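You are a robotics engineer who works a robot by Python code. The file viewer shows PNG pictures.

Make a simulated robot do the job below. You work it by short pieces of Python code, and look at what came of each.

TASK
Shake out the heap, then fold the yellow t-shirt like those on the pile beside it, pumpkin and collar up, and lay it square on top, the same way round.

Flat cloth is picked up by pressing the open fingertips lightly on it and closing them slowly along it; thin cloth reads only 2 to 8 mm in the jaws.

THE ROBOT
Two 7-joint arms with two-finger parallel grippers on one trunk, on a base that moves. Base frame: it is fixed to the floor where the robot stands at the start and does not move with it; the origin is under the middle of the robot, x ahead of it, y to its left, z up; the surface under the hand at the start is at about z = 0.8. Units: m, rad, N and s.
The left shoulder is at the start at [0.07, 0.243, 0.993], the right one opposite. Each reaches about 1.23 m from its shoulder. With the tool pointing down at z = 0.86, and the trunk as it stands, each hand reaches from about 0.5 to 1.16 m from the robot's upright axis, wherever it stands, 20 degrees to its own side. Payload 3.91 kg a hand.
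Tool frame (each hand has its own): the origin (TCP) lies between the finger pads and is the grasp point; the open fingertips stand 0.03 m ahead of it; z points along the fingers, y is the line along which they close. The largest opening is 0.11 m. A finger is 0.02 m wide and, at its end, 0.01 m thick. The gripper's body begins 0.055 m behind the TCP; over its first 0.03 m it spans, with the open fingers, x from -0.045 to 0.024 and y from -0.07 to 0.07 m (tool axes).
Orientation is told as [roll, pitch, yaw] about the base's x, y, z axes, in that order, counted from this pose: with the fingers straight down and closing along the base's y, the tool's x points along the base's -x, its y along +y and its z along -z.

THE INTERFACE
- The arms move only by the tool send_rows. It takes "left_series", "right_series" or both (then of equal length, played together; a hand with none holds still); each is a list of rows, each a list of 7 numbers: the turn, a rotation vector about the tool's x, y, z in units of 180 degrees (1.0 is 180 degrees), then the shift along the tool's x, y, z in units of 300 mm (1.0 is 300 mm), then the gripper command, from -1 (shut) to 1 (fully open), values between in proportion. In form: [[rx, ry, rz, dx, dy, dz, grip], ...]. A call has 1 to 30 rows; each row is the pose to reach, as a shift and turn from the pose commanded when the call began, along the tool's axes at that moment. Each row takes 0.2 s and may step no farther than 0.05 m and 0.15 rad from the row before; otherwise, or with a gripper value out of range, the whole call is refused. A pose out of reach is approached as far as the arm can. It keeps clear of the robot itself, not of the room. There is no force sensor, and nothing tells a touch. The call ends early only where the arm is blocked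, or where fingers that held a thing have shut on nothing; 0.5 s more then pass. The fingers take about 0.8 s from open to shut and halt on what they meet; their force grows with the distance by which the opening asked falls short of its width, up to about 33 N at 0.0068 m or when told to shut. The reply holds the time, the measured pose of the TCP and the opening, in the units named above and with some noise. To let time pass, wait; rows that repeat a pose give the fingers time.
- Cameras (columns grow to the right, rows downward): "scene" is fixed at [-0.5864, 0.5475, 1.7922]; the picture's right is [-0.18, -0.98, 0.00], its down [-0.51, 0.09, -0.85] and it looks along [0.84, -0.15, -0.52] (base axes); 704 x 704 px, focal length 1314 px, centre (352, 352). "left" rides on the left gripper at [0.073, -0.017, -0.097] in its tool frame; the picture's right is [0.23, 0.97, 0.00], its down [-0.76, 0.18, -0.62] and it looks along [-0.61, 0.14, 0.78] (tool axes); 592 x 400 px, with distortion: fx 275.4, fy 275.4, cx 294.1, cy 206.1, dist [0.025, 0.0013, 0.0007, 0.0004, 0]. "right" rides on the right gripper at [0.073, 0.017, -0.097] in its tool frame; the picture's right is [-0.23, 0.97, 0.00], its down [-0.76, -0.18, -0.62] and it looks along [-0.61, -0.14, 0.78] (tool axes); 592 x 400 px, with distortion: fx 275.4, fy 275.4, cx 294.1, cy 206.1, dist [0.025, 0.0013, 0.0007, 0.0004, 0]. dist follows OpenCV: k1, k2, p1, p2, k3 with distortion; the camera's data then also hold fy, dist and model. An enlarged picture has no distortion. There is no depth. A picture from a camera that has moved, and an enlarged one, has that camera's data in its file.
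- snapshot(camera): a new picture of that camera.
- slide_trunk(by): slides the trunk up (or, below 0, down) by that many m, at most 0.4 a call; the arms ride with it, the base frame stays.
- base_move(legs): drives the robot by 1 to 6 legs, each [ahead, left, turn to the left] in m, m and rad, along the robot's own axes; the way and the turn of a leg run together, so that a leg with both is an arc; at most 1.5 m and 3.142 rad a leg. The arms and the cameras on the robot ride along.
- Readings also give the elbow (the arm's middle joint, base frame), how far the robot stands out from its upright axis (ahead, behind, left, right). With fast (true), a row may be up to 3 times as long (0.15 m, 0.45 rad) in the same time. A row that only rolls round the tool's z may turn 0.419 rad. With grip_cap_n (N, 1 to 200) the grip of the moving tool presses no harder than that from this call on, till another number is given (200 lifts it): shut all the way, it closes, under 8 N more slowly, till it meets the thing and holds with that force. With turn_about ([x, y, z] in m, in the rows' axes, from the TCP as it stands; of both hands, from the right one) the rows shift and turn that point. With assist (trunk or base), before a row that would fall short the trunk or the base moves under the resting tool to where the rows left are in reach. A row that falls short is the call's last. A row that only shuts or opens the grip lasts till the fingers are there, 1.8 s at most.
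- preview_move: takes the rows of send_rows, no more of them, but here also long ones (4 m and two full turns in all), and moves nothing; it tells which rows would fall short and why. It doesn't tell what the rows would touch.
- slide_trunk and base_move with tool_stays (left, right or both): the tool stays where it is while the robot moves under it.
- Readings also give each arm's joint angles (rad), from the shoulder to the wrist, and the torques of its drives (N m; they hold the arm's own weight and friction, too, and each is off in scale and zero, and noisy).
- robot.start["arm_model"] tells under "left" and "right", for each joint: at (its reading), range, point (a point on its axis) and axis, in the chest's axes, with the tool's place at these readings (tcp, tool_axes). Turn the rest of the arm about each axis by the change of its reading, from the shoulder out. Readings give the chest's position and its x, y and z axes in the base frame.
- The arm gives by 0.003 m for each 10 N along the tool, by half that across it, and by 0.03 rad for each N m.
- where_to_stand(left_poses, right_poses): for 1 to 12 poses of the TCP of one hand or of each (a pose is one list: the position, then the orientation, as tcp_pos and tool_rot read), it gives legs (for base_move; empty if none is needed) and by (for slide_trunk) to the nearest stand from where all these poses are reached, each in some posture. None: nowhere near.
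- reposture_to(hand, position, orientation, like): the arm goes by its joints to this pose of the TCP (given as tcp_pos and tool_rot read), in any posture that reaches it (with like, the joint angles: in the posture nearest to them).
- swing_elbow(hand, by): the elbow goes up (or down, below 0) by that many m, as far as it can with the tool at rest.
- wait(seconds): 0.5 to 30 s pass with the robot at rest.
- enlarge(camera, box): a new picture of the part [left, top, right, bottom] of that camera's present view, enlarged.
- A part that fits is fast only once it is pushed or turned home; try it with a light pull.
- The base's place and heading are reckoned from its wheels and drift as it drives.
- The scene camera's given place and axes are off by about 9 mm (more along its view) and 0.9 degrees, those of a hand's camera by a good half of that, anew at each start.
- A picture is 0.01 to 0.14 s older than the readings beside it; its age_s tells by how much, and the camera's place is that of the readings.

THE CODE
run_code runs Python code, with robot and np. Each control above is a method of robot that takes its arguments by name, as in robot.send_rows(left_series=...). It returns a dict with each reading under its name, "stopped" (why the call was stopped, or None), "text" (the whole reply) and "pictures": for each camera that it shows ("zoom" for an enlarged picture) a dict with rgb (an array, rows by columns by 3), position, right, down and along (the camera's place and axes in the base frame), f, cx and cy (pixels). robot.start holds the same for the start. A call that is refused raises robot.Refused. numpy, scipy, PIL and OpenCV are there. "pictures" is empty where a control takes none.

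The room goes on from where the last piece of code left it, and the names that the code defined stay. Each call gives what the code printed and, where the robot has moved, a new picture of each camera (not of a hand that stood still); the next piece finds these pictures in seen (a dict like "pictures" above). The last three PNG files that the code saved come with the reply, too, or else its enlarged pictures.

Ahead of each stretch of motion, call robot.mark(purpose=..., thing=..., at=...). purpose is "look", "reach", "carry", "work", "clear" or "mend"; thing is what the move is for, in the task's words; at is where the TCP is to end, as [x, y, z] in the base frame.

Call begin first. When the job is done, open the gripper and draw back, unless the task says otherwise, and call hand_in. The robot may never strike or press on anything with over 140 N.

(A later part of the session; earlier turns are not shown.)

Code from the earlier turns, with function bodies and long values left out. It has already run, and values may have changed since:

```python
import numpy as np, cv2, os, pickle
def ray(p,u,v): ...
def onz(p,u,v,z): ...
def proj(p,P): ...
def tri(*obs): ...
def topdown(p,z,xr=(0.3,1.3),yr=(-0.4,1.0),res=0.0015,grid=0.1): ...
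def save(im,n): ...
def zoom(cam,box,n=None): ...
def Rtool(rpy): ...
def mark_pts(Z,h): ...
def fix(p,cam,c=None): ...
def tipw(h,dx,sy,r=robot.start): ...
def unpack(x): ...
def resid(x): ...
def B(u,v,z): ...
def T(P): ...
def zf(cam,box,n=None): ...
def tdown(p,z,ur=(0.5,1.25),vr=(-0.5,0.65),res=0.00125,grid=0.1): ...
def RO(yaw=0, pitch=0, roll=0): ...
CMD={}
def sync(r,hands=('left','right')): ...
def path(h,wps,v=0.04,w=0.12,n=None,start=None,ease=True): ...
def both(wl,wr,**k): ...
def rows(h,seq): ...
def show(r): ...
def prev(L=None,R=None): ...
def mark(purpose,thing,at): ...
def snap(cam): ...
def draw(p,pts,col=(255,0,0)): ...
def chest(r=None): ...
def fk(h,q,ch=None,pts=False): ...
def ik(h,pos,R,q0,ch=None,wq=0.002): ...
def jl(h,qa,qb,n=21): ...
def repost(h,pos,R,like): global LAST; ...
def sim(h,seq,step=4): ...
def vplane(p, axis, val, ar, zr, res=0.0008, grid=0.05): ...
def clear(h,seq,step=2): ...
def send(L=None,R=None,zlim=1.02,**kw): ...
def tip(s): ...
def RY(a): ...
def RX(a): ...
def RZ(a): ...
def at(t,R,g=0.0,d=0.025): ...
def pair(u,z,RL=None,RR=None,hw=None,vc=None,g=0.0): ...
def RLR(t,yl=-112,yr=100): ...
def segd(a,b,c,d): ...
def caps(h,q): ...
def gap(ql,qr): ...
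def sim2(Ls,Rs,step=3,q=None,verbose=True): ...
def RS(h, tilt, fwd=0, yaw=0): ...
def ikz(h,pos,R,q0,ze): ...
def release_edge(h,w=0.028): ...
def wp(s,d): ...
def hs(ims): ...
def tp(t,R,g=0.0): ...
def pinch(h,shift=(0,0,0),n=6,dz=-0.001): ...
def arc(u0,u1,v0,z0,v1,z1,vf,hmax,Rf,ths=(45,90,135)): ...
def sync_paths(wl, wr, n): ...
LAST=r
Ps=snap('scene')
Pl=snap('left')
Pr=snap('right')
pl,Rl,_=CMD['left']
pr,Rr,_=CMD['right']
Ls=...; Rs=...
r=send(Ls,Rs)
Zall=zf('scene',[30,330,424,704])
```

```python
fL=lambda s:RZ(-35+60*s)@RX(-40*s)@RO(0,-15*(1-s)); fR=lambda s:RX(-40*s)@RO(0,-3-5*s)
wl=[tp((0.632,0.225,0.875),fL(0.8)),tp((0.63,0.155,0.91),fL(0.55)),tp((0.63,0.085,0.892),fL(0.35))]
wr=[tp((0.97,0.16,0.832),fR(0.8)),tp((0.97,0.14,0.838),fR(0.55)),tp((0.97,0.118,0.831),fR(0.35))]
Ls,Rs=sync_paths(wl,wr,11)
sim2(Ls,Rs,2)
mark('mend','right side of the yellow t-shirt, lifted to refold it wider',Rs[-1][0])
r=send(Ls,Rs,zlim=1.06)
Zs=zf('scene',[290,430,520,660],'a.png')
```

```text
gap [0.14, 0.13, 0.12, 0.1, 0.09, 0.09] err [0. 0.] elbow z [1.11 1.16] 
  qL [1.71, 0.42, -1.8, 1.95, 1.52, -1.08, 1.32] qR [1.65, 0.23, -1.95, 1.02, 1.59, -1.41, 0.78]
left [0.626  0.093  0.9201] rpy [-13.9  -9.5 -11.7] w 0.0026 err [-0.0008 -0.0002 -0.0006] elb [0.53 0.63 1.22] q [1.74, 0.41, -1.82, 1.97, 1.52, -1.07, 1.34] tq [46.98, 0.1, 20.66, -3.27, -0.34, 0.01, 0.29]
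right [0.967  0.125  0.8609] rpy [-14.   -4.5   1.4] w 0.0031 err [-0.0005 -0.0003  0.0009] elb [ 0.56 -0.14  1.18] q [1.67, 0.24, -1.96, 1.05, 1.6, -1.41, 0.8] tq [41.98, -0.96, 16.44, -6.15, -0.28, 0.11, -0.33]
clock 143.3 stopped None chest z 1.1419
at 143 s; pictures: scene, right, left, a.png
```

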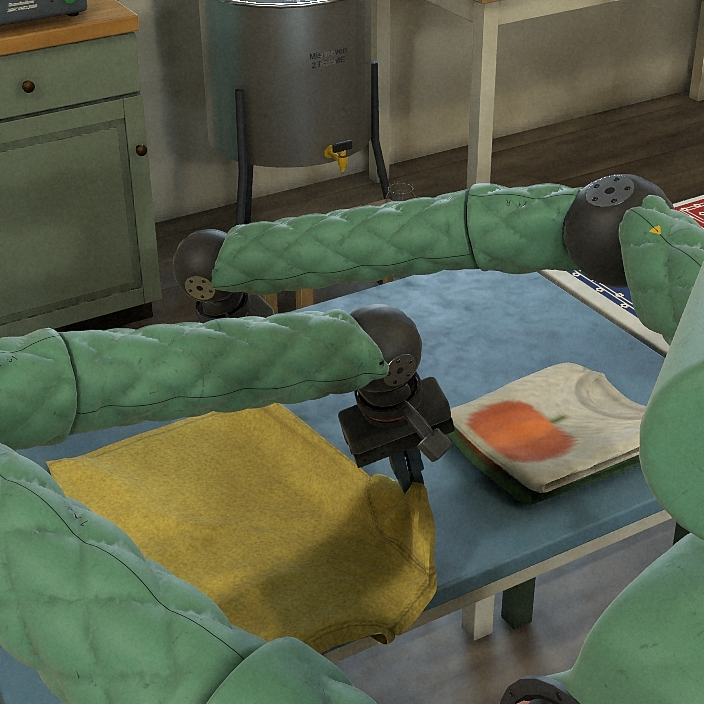

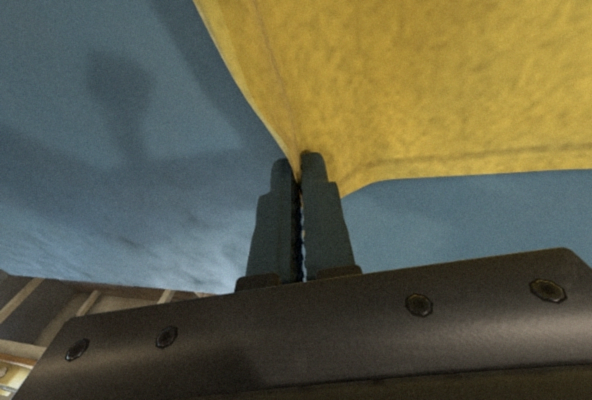

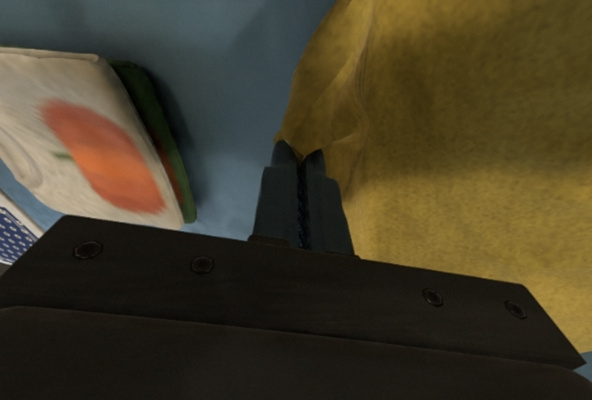

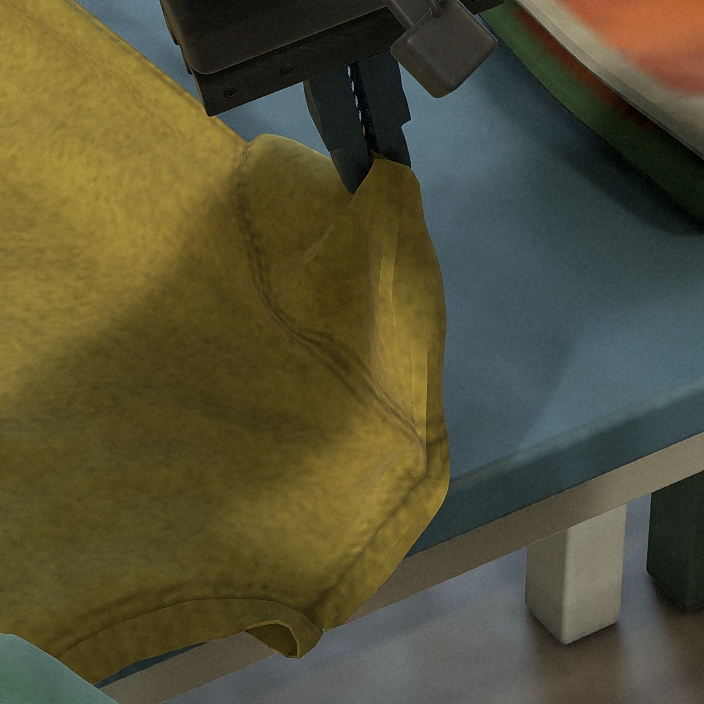

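```python
wl=[tp((0.632,0.143,0.903),fL(0.55)),tp((0.634,0.212,0.875),fL(0.8)),tp((0.636,0.245,0.821),fL(1.0))]
wr=[tp((0.97,0.137,0.834),fR(0.55)),tp((0.97,0.156,0.828),fR(0.8)),tp((0.97,0.167,0.816),fR(1.0))]
Ls,Rs=sync_paths(wl,wr,12)
mark('work','right side of the yellow t-shirt, folded in',Rs[-1][0])
r=send(Ls,Rs,zlim=1.06)
Zall=zf('scene',[30,330,424,704]); Zs=zf('scene',[230,510,420,700],'a.png'); Zs2=zf('scene',[130,370,330,570],'b.png')
save(tdown(Zall,0.81,(0.48,1.04),(0.08,0.52),0.0007,0.05),'c.png')
```

```text
left [0.6275 0.262  0.8436] rpy [-39.8  -0.2  25.1] w 0.0026 err [-0.0003 -0.0004 -0.0004] elb [0.41 0.83 1.1 ] q [1.49, 0.86, -1.79, 2.15, 1.17, -0.69, 1.86] tq [38.36, 1.99, 20.08, 1.3, -0.31, 0.17, 0.29]
right [0.9658 0.187  0.84  ] rpy [-40.   -6.1   5.3] w 0.0031 err [-0.0001  0.0009  0.0012] elb [ 0.57 -0.    1.17] q [1.65, -0.01, -2.15, 0.88, 1.44, -1.6, 0.84] tq [40.97, 0.66, 12.54, -9.64, -0.55, -0.25, -0.31]
clock 147.1 stopped None chest z 1.1429
at 147 s; pictures: scene, right, left, a.png, b.png, c.png
```

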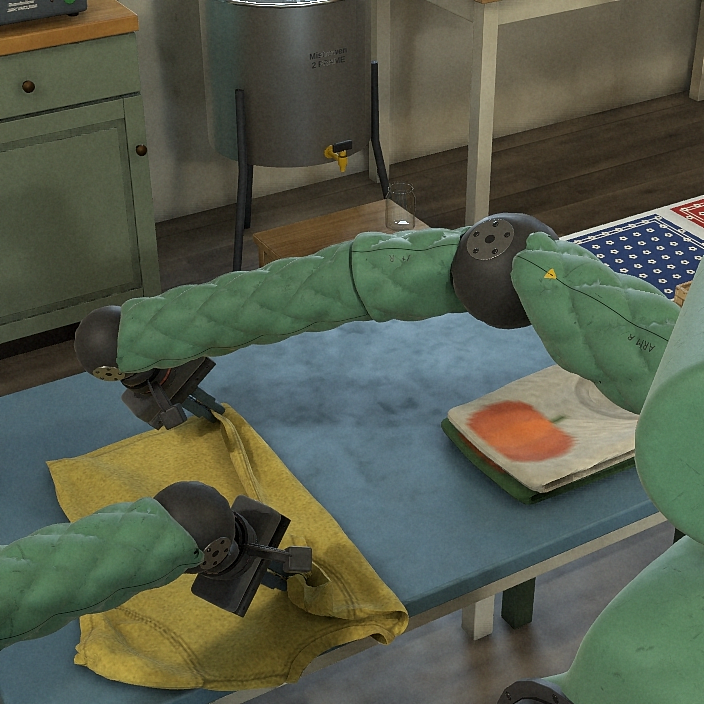

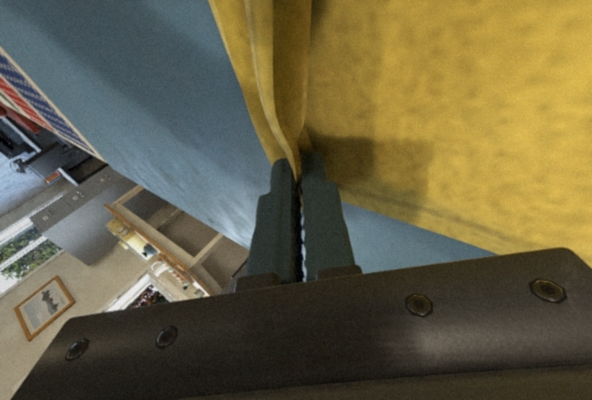

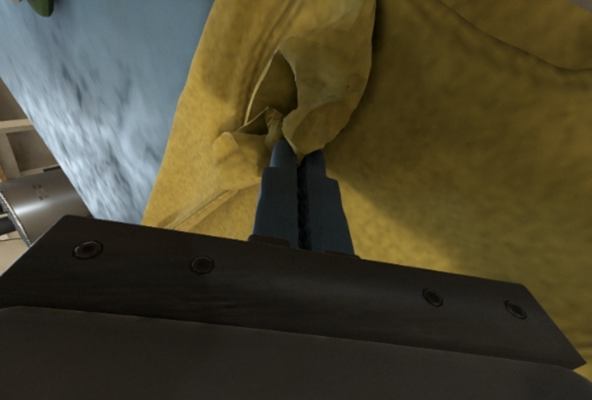

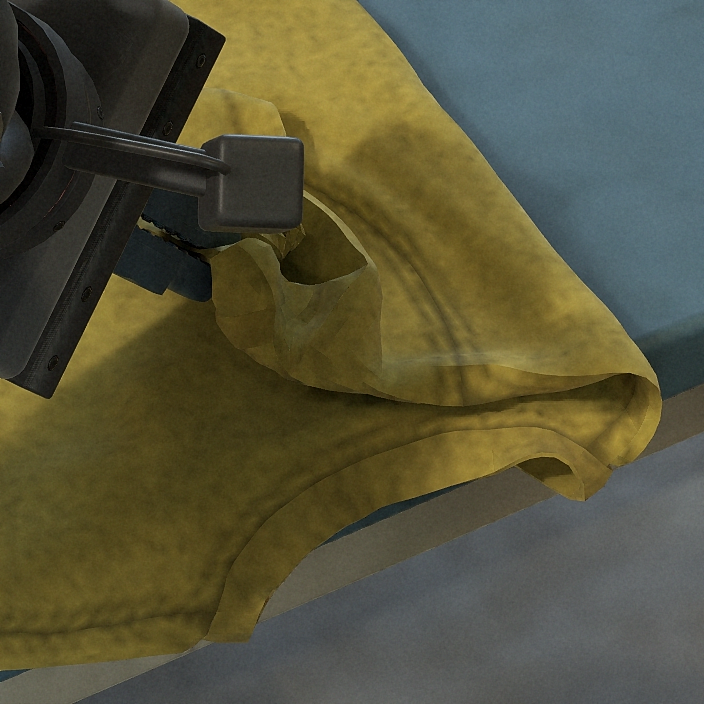

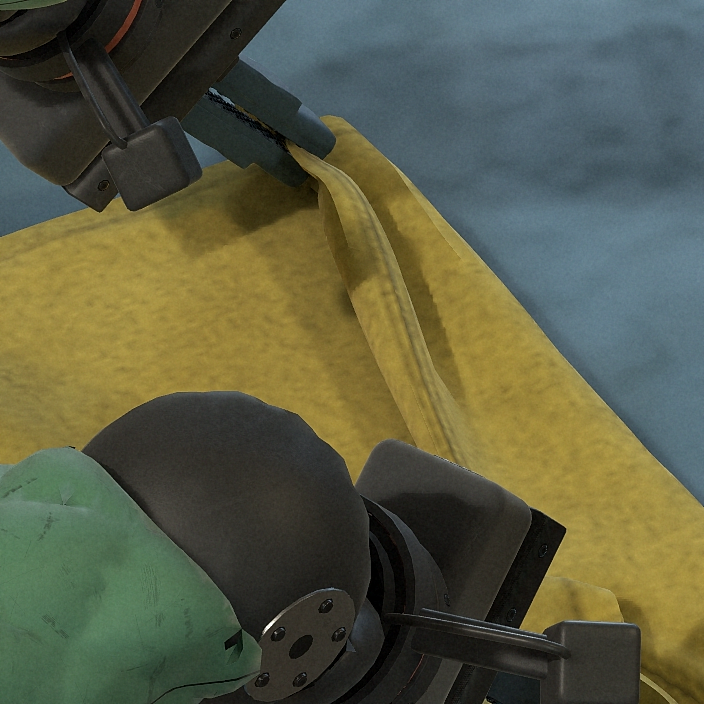

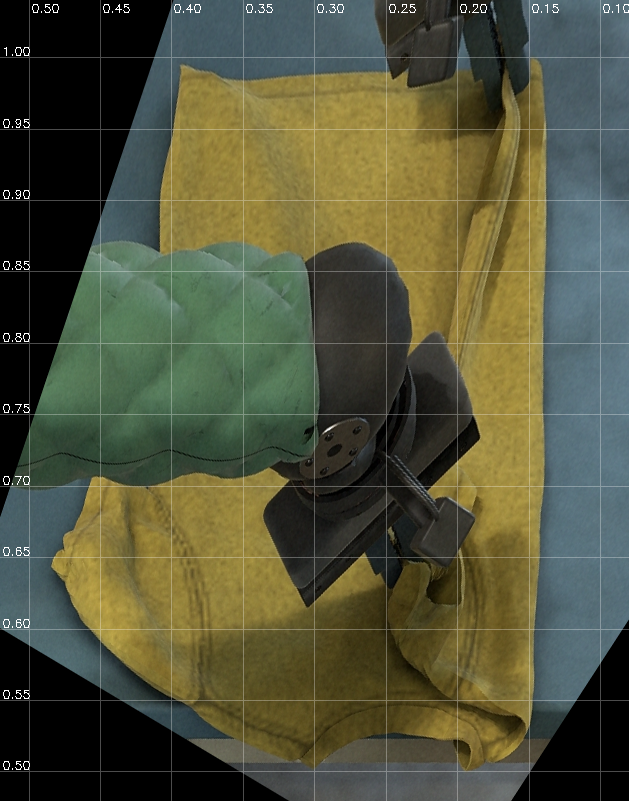

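```python
def release_flap(h,inw,w=0.018):
    p,R,_=CMD[h]; inw=np.array(inw,float)
    p1=p+np.array([0,0,0.006])+inw*0.002
    S=[(p+np.array([0,0,0.004]),R,w),(p1,R,w),(p1,R,w),(p1+inw*0.004,R,w),(p1+inw*0.016+[0,0,0.002],R,w),(p1+inw*0.032+[0,0,0.008],R,w)]
    return S
l0=release_flap('left',(-0.2,0.98,0)); r0=release_flap('right',(0,1,0))
wl=[(l0[-1][0]+[-0.005,0.03,0.05],RO(20,0,-30),0.03),at((0.74,0.47,0.98),RO(5,-3,-5),0.044)]
wr=[(r0[-1][0]+[-0.005,0.015,0.05],RO(0,-8,-30),0.03),at((0.80,0.14,0.99),RO(5,-3,-5),0.044)]
n=max(len(path('left',wl,start=l0[-1])),len(path('right',wr,start=r0[-1])))
Ls=l0+path('left',wl,start=l0[-1],n=n); Rs=r0+path('right',wr,start=r0[-1],n=n)
sim2(Ls,Rs,2); prev(Ls,Rs)
mark('clear','right side of the yellow t-shirt, let go',Rs[-1][0])
r=send(Ls,Rs,zlim=1.06)
Ps=snap('scene'); Pl=snap('left'); Pr=snap('right')
Zs=zf('scene',[190,390,460,660],'b.png')
save(hs([tdown(p,0.81,(0.48,1.04),(0.08,0.52),0.0009,0.05) for p in (Ps,Pl,Pr)]),'a.png')
```

```text
gap [0.14, 0.14, 0.14, 0.15, 0.17, 0.17, 0.14, 0.15, 0.16] err [0. 0.] elbow z [1.1  1.15] 
  qL [1.82, 0.91, -1.79, 1.83, 1.71, -1.4, 0.97] qR [1.84, 0.49, -1.83, 1.6, 1.71, -1.48, 1.0]
every row is in reach
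left [0.7382 0.4714 1.0045] rpy [-4.9 -3.1  5. ] w 0.0447 err [-0.0003 -0.0007 -0.0004] elb [0.37 0.85 1.24] q [1.86, 0.91, -1.83, 1.84, 1.72, -1.39, 0.98] tq [42.45, -6.17, 21.23, -4.06, -0.25, -0.25, 0.27]
right [0.798  0.1419 1.0155] rpy [-4.9 -3.1  5.1] w 0.0432 err [-0.0005 -0.0002  0.0006] elb [ 0.51 -0.26  1.27] q [1.86, 0.49, -1.84, 1.62, 1.72, -1.47, 1.0] tq [35.15, -3.24, 19.85, -3.89, -0.04, 0.27, -0.36]
clock 151.7 stopped None chest z 1.1416
at 152 s; pictures: scene, right, left, b.png, a.png
```

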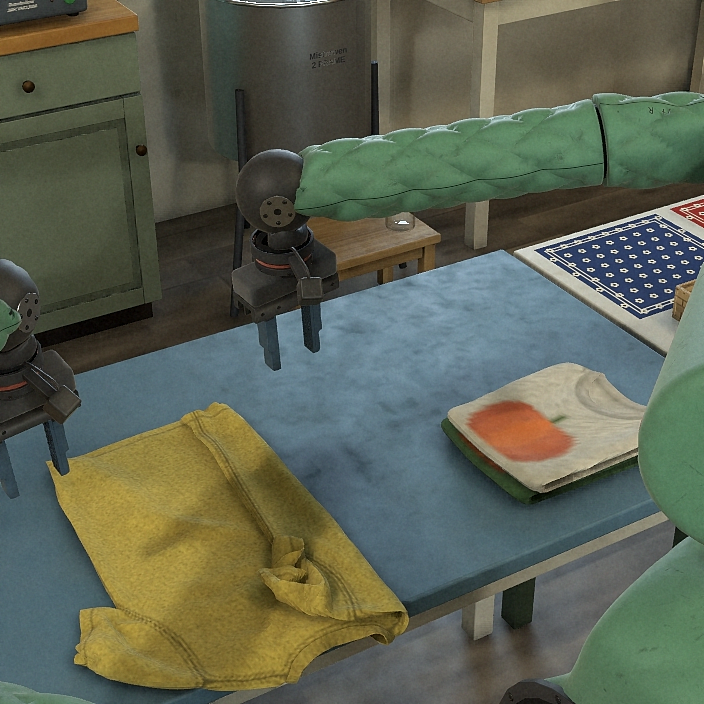

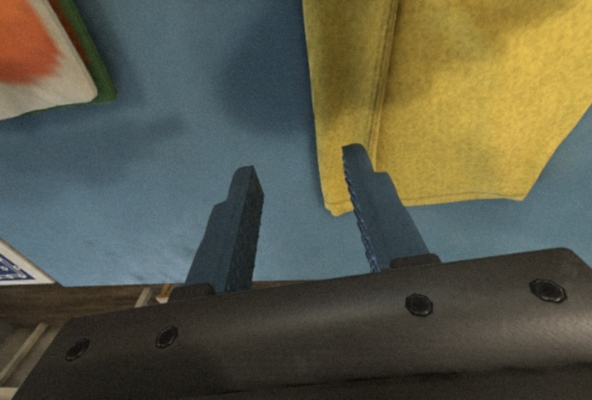

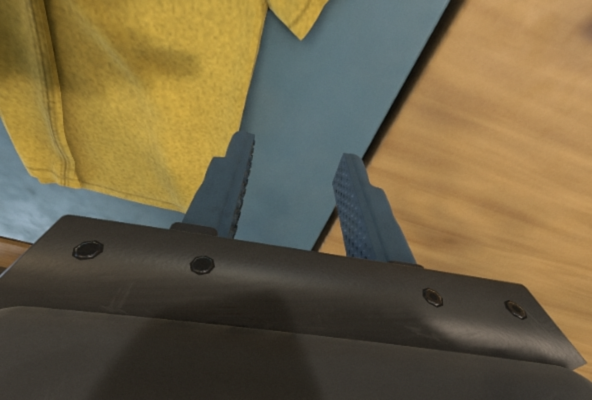

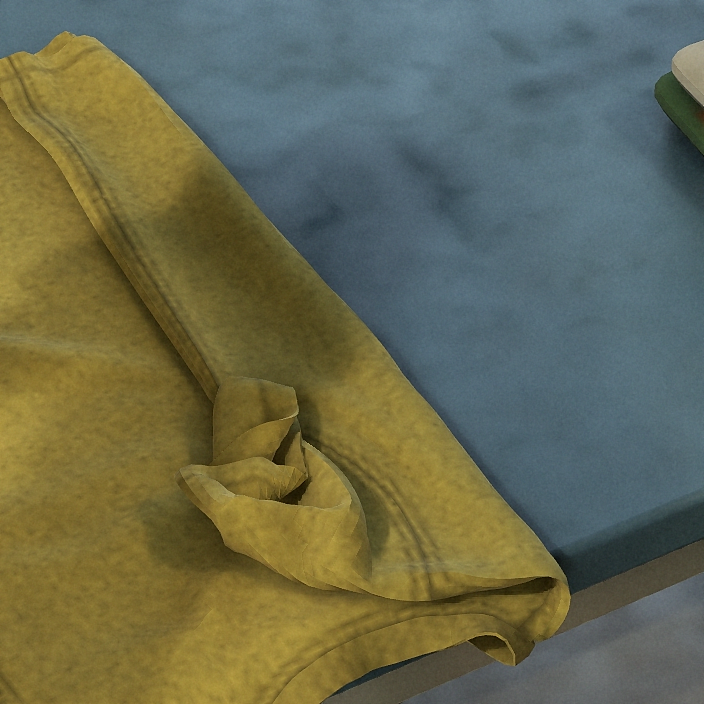

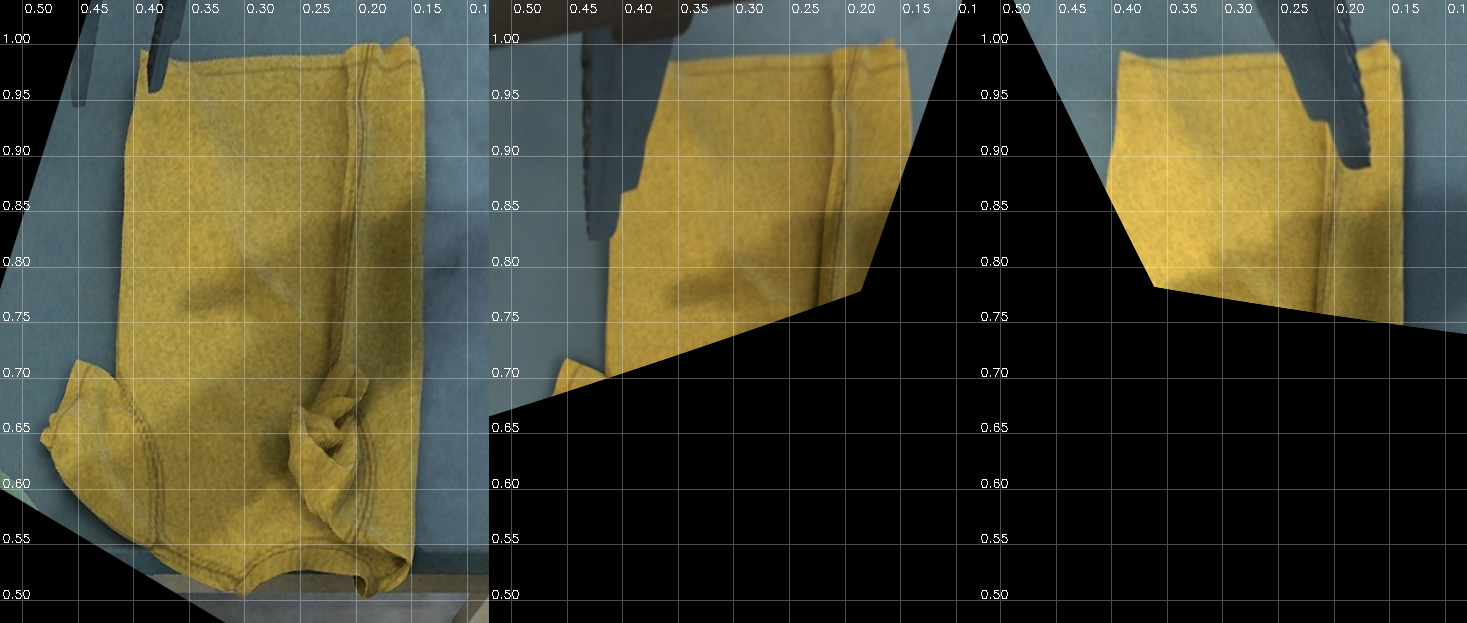

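```python
RLh=RO(0,-3)
wl=[at((0.88,0.42,0.94),RO(0,-3),0.044),at((0.963,0.385,0.862),RLh,0.042)]
wr=[at((0.70,0.15,0.93),RO(45),0.03),at((0.655,0.175,0.872),RO(85,0),0.02)]
Ls,Rs=both(wl,wr)
sim2(Ls,Rs,2)
mark('reach','right cuff and left hem corner of the yellow t-shirt',Rs[-1][0])
r=send(Ls,Rs,zlim=1.06)
Pl=snap('left'); Pr=snap('right'); Zr=zf('right',[160,60,460,262],'b.png'); Zs=zf('scene',[240,520,360,640],'c.png')
save(hs([tdown(Pl,0.81,(0.86,1.1),(0.26,0.5),0.0004,0.02),tdown(Pr,0.82,(0.54,0.78),(0.12,0.36),0.0004,0.02)]),'a.png')
```

```text
gap [0.15, 0.14, 0.17, 0.18, 0.2, 0.22, 0.21] err [0. 0.] elbow z [1.17 1.2 ] 
  qL [1.64, 0.45, -1.85, 1.12, 1.71, -1.33, 0.64] qR [1.71, 0.55, -1.84, 1.92, 1.61, -1.35, -0.13]
left [0.9622 0.3841 0.8867] rpy [-0.  -3.1 -0.1] w 0.0416 err [ 0.0005 -0.0009 -0.0003] elb [0.53 0.65 1.18] q [1.66, 0.46, -1.85, 1.15, 1.7, -1.33, 0.66] tq [58.12, -0.02, 19.15, -5.04, -0.22, -0.34, 0.14]
right [0.6543 0.1741 0.8974] rpy [ 0.   0.1 85. ] w 0.0203 err [-0.0007 -0.0009  0.0004] elb [ 0.51 -0.3   1.2 ] q [1.71, 0.56, -1.83, 1.94, 1.6, -1.35, -0.11] tq [32.89, -2.48, 19.29, -1.23, -0.18, 0.15, -0.3]
clock 155.4 stopped None chest z 1.1441
at 155 s; pictures: scene, right, left, b.png, c.png, a.png
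```

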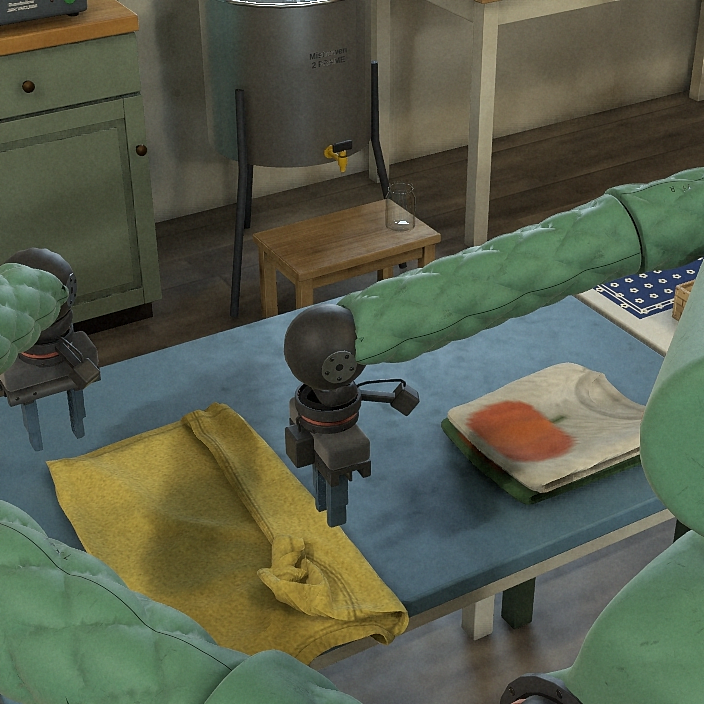

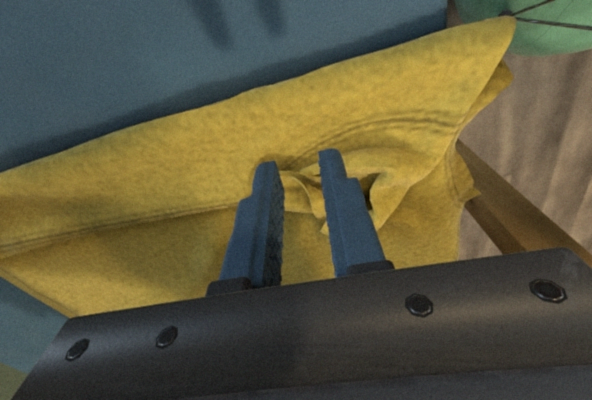

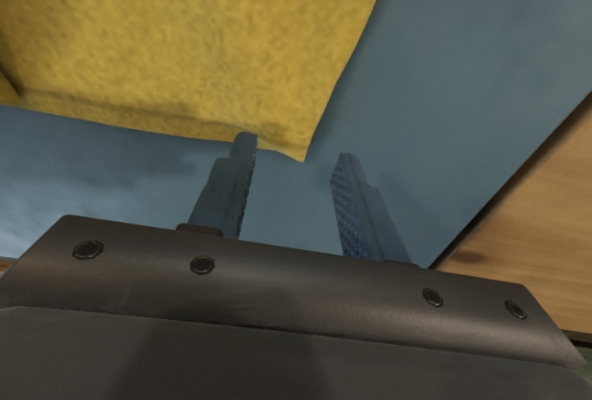

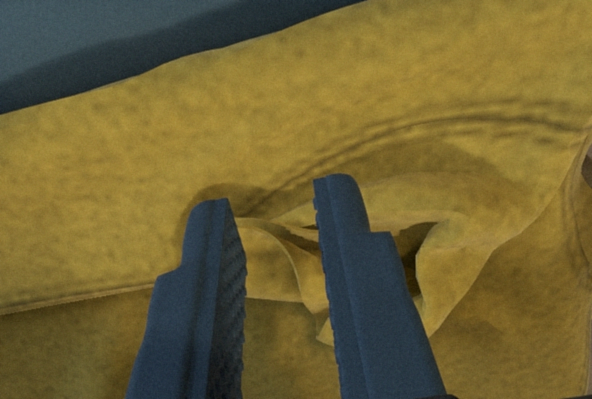

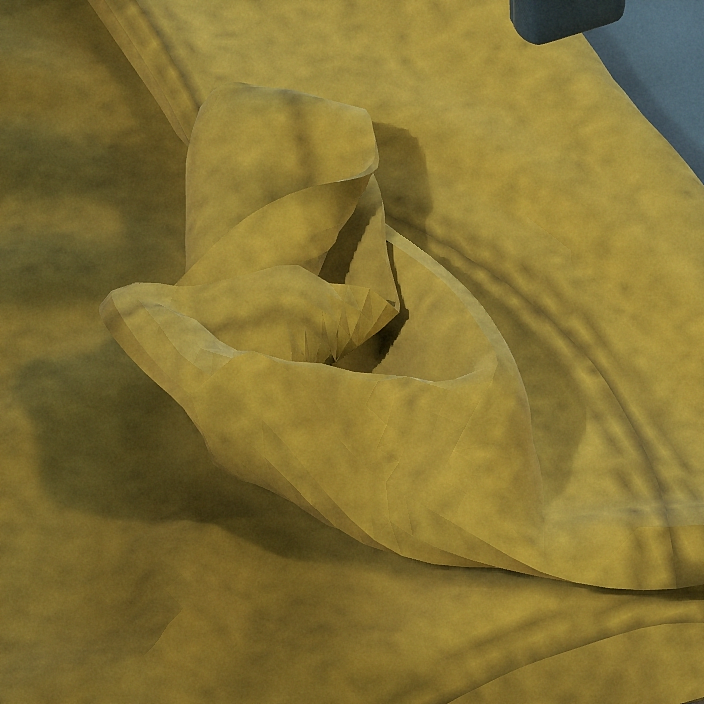

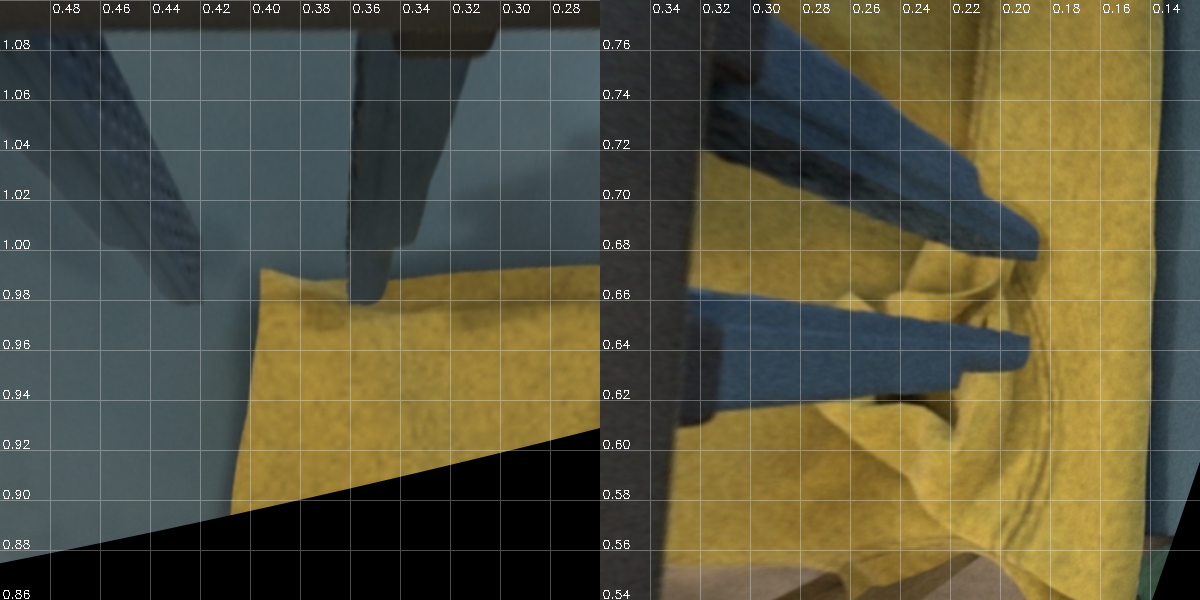

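```python
Rw=RO(88)
Rs=path('right',[tp((0.652,0.178,0.835),Rw,0.036),tp((0.652,0.188,0.8165),Rw,0.036),tp((0.654,0.24,0.815),Rw,0.036),tp((0.656,0.275,0.818),Rw,0.036),tp((0.656,0.30,0.85),Rw,0.036)],v=0.014)
mark('work','right sleeve of the yellow t-shirt, smoothed flat',Rs[-1][0])
r=send(R=Rs)
Pr=snap('right'); Zs=zf('scene',[200,470,430,700],'c.png')
```

```text
left [0.9619 0.3848 0.8867] rpy [-0.  -3.1 -0.1] w 0.0416 err [ 0.0002 -0.0002 -0.0003] elb [0.53 0.65 1.18] q [1.66, 0.46, -1.85, 1.15, 1.7, -1.33, 0.66] tq [59.73, -1.01, 19.16, -4.68, -0.29, -0.37, 0.24]
right [0.6553 0.2996 0.8804] rpy [-0.1 -0.2 87.9] w 0.0361 err [-0.0007 -0.0004  0.0004] elb [ 0.55 -0.18  1.19] q [1.67, 0.34, -1.81, 1.81, 1.6, -1.34, -0.07] tq [33.95, 0.87, 21.12, -0.71, -0.08, 0.16, -0.2]
clock 158.7 stopped None chest z 1.1431
at 159 s; pictures: scene, right, c.png
```

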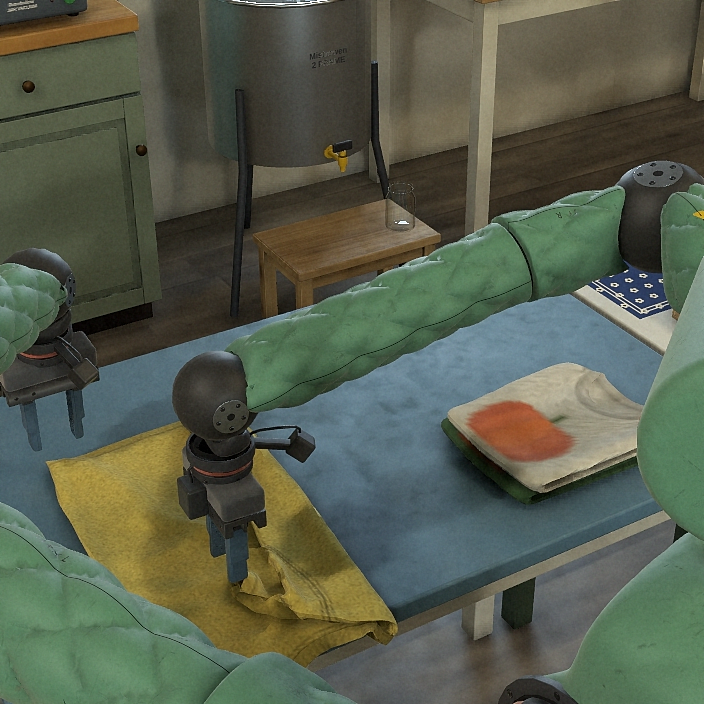

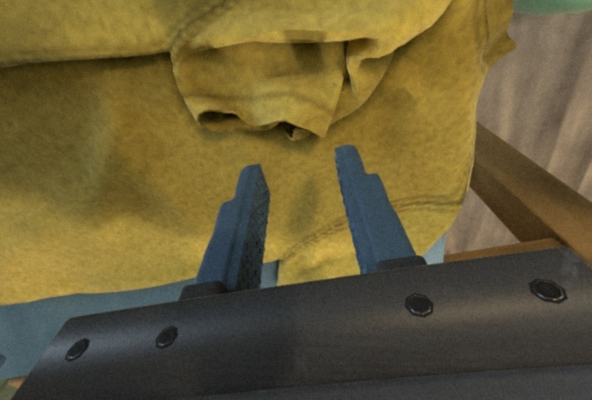

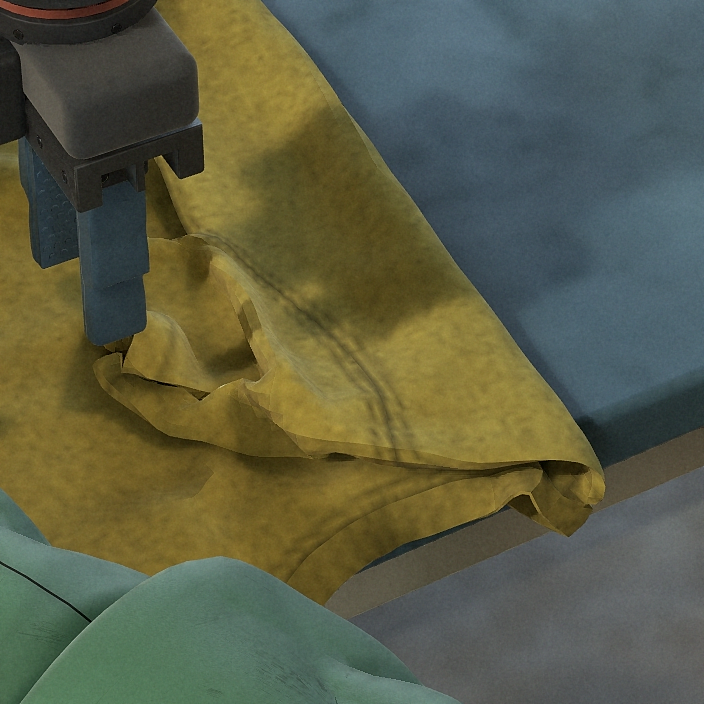

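```python
Zall=zf('scene',[30,330,424,704])
save(hs([tdown(Zall,0.81,(0.48,1.04),(0.08,0.52),0.0007,0.05),tdown(Pr,0.81,(0.48,1.04),(0.08,0.52),0.0007,0.05)]),'a.png')
```

```text
at 159 s; pictures: a.png
```

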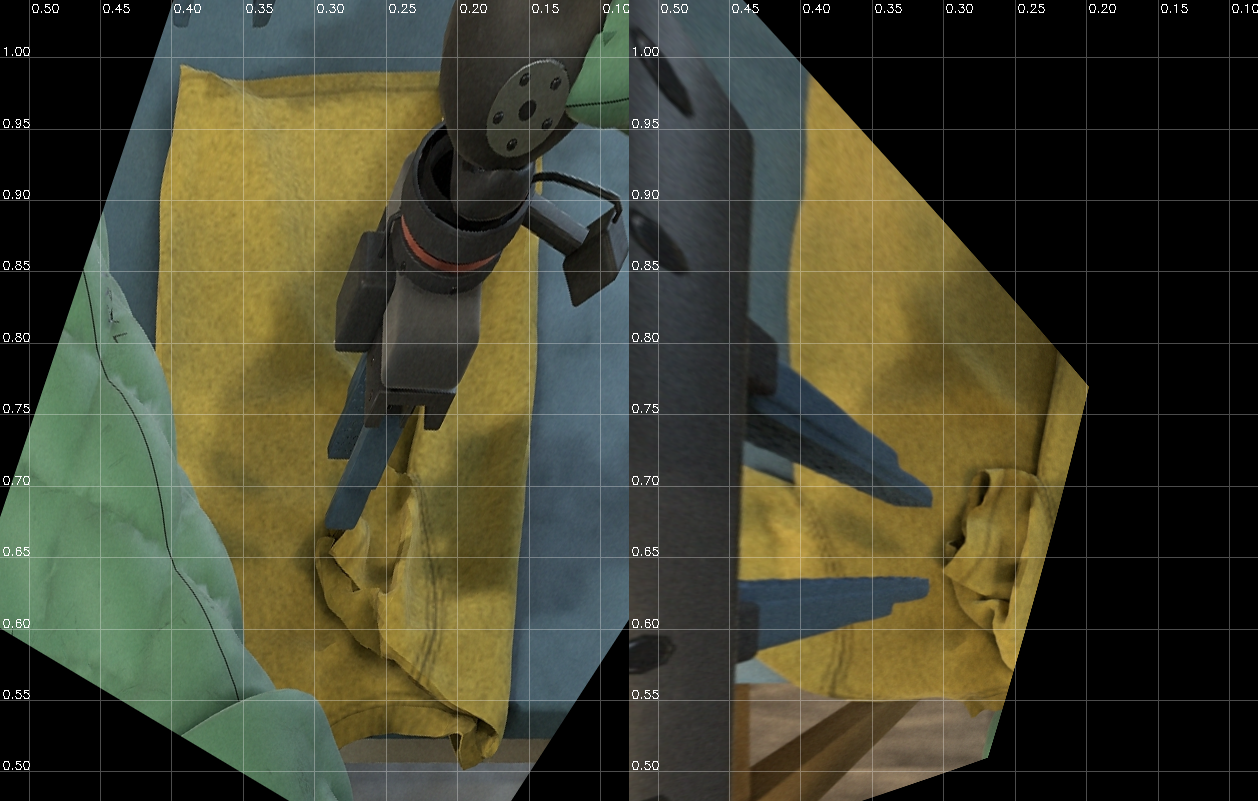

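```python
Rs=path('right',[tp((0.62,0.235,0.845),Rw,0.04),tp((0.612,0.208,0.826),Rw,0.04),tp((0.612,0.204,0.8125),Rw,0.04)],v=0.025)
Rs+=path('right',[tp((0.612,0.172,0.8125),Rw,0.04),tp((0.612,0.170,0.84),Rw,0.04)],v=0.012,start=Rs[-1])
mark('mend','right fold of the yellow t-shirt, rolled back out at the shoulder',Rs[-1][0])
r=send(R=Rs)
Pr=snap('right'); Zall=zf('scene',[30,330,424,704])
save(hs([tdown(Zall,0.81,(0.48,1.04),(0.08,0.52),0.0007,0.05),tdown(Pr,0.81,(0.48,1.04),(0.08,0.52),0.0007,0.05)]),'a.png')
```

```text
left [0.9618 0.3844 0.8871] rpy [-0.  -3.1 -0.1] w 0.0416 err [ 0.0001 -0.0006  0.0001] elb [0.53 0.65 1.18] q [1.66, 0.46, -1.85, 1.15, 1.7, -1.33, 0.66] tq [58.34, -1.54, 19.0, -5.09, -0.24, -0.33, 0.11]
right [0.6113 0.1691 0.8704] rpy [-0.1 -0.3 87.8] w 0.0403 err [-0.0007 -0.0009  0.0004] elb [ 0.5  -0.31  1.19] q [1.69, 0.58, -1.86, 2.04, 1.55, -1.33, -0.09] tq [30.58, -2.3, 18.14, -0.37, 0.0, 0.19, -0.3]
clock 161.4 stopped None chest z 1.1411
at 161 s; pictures: scene, right, a.png
```

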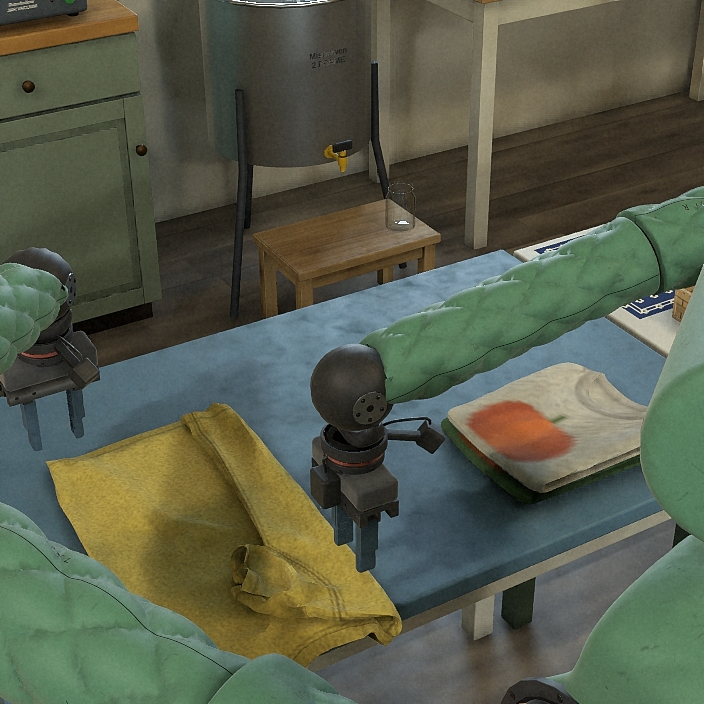

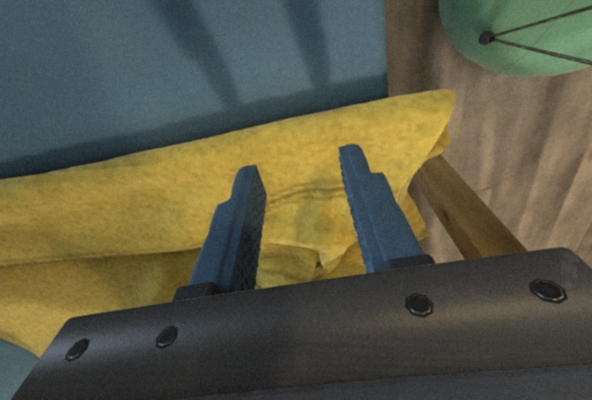

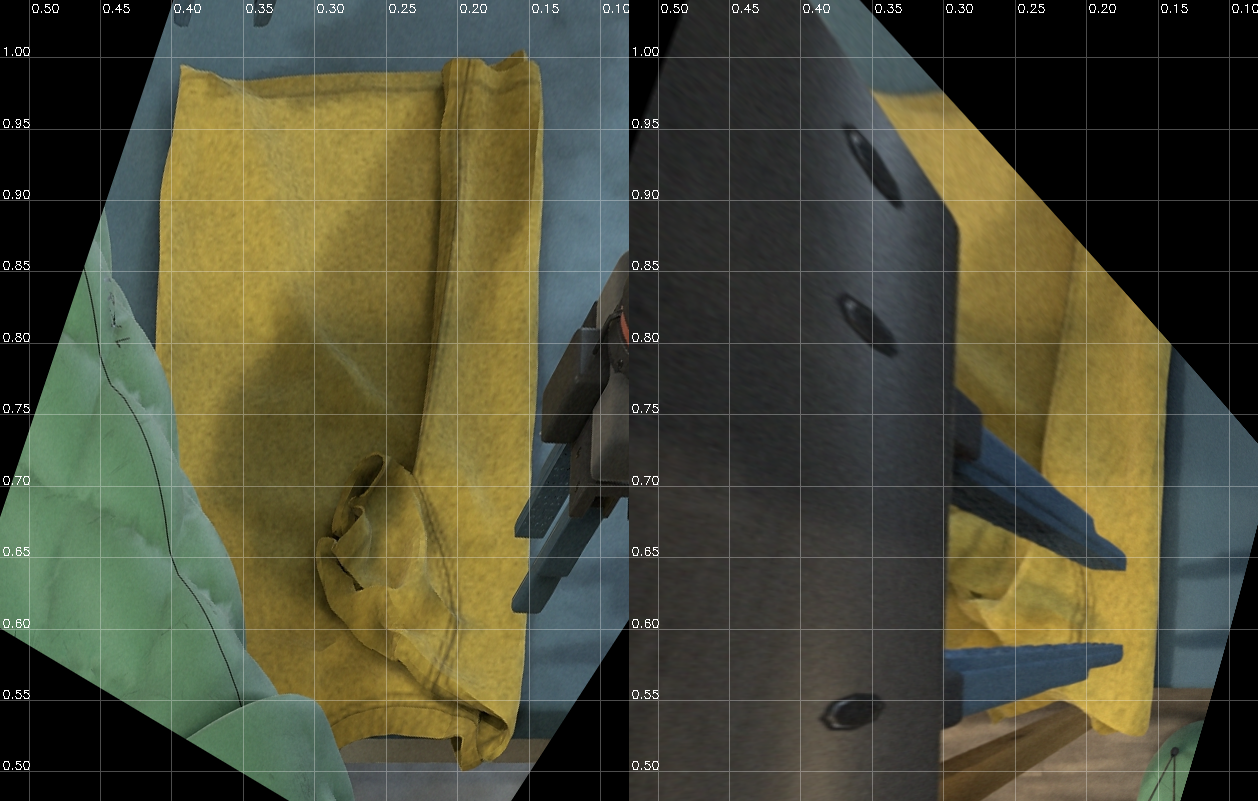

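```python
RRs=RO(-10,-18)
Rs=path('right',[at((0.62,0.28,0.89),RO(45,-8),0.044),at((0.655,0.445,0.862),RRs,0.044)])
Lh=[CMD['left']]*len(Rs)
q_=sim2(Lh,Rs,2)
sim2([tp((0.965,0.383,0.802),RLh)],[tp((0.665,0.458,0.804),RRs)],q=q_); prev(R=Rs)
```

```text
gap [0.25, 0.23, 0.22, 0.2, 0.17, 0.13, 0.08, 0.04, 0.04] err [0. 0.] elbow z [1.17 1.18] 
  qL [1.65, 0.45, -1.85, 1.12, 1.71, -1.33, 0.64] qR [1.66, 0.05, -1.8, 1.68, 1.32, -1.42, 1.85]
gap [0.03] err [0. 0.] elbow z [1.14 1.14] 
  qL [1.59, 0.44, -1.86, 1.09, 1.69, -1.28, 0.64] qR [1.6, 0.01, -1.84, 1.62, 1.27, -1.38, 1.85]
every row is in reach
at 161 s; pictures: scene
```

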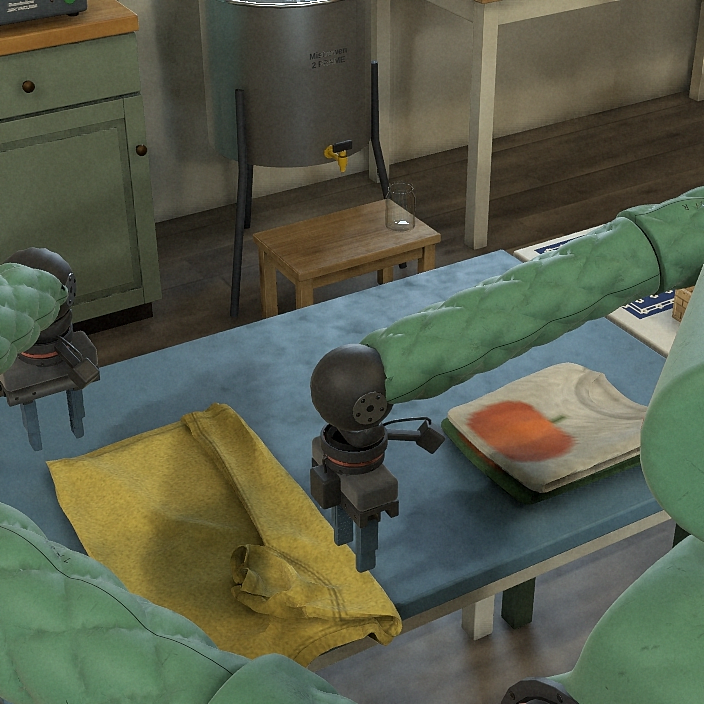

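```python
mark('reach','left sleeve of the yellow t-shirt',Rs[-1][0])
r=send(R=Rs,zlim=1.06)
print('gap',gap(LAST['left_joint angles'],LAST['right_joint angles']))
Pr=snap('right'); Zr=zf('right',[170,40,430,216],'b.png')
save(tdown(Pr,0.812,(0.56,0.8),(0.32,0.56),0.0004,0.02),'a.png')
```

```text
left [0.9617 0.3854 0.8868] rpy [-0.  -3.1 -0.1] w 0.0416 err [ 0.      0.0004 -0.0002] elb [0.53 0.65 1.18] q [1.66, 0.46, -1.85, 1.15, 1.7, -1.33, 0.67] tq [59.17, -0.93, 18.87, -4.75, -0.27, -0.27, 0.2]
right [0.6469 0.4452 0.8862] rpy [ -0.2 -18.1 -10.1] w 0.0432 err [-0.0005 -0.0011  0.0004] elb [ 0.57 -0.03  1.19] q [1.67, 0.06, -1.8, 1.71, 1.32, -1.42, 1.88] tq [34.57, 2.09, 19.78, -1.74, -0.31, 0.09, -0.17]
clock 165.7 stopped None chest z 1.1431
gap 0.045968648274958265
at 166 s; pictures: scene, right, b.png, a.png
```

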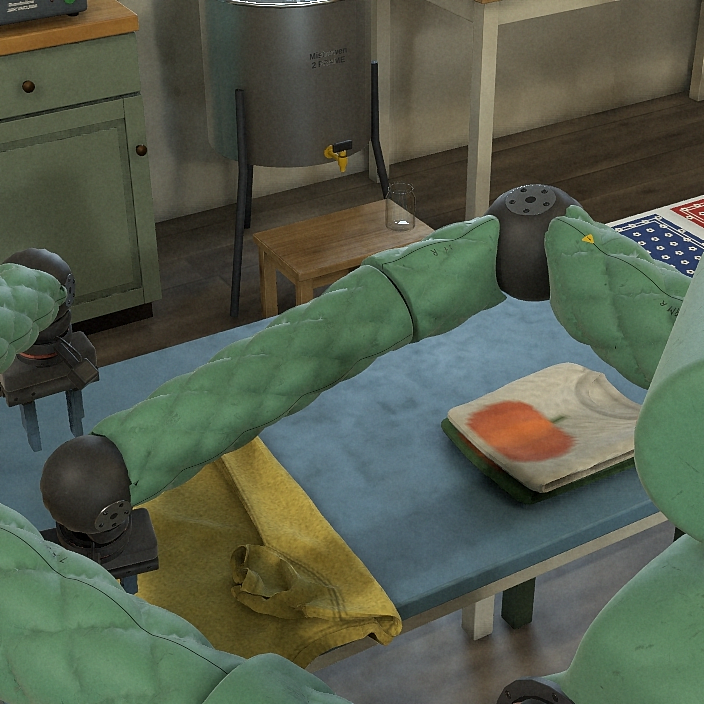

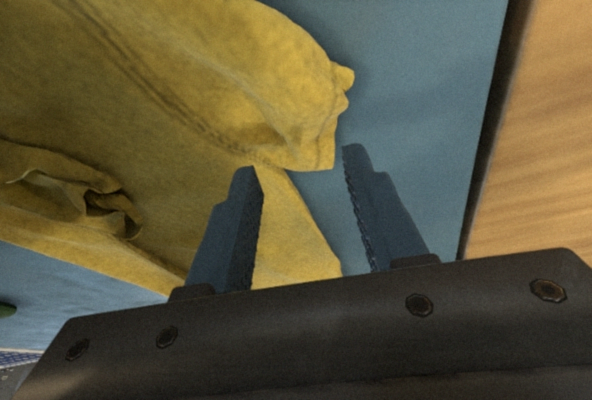

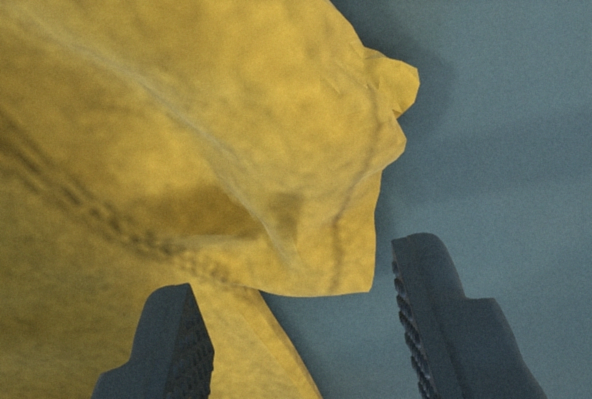

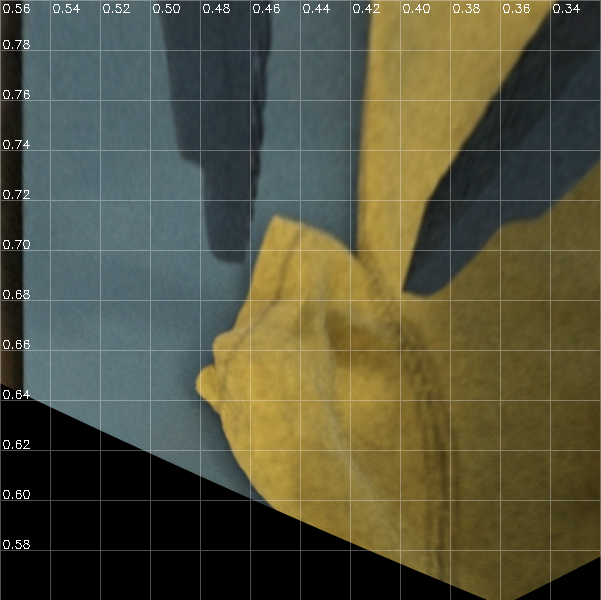

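```python
RRs=RO(-15,-15)
gl=tp((0.965,0.3825,0.8012),RLh,0.042); gr=tp((0.664,0.457,0.8034),RRs,0.043)
Ls,Rs=both([tp((0.965,0.3825,0.83),RLh,0.042),gl],[tp((0.662,0.457,0.835),RRs,0.043),gr],v=0.015)
mark('reach','left sleeve and left hem corner of the yellow t-shirt',gr[0])
r=send(Ls,Rs)
Zl=zf('left',[190,70,410,219]); Zr=zf('right',[190,70,410,219]); save(hs([Zl['rgb'],Zr['rgb']]),'a.png')
```

```text
left [0.963  0.3829 0.8344] rpy [-0.2 -3.2 -0.1] w 0.0419 err [-0.0004  0.0004  0.0032] elb [0.53 0.65 1.15] q [1.6, 0.44, -1.87, 1.12, 1.68, -1.28, 0.66] tq [53.64, -0.57, 16.27, -3.93, -0.35, -0.52, 0.18]
right [0.6555 0.4587 0.834 ] rpy [ -0.2 -14.9 -15. ] w 0.0432 err [-0.001  -0.0003  0.0016] elb [ 0.57 -0.02  1.15] q [1.6, 0.02, -1.82, 1.62, 1.33, -1.4, 1.92] tq [31.84, -0.47, 18.25, -1.44, -0.09, 0.15, -0.42]
clock 167.1 stopped None chest z 1.1428
at 167 s; pictures: scene, right, left, a.png
```

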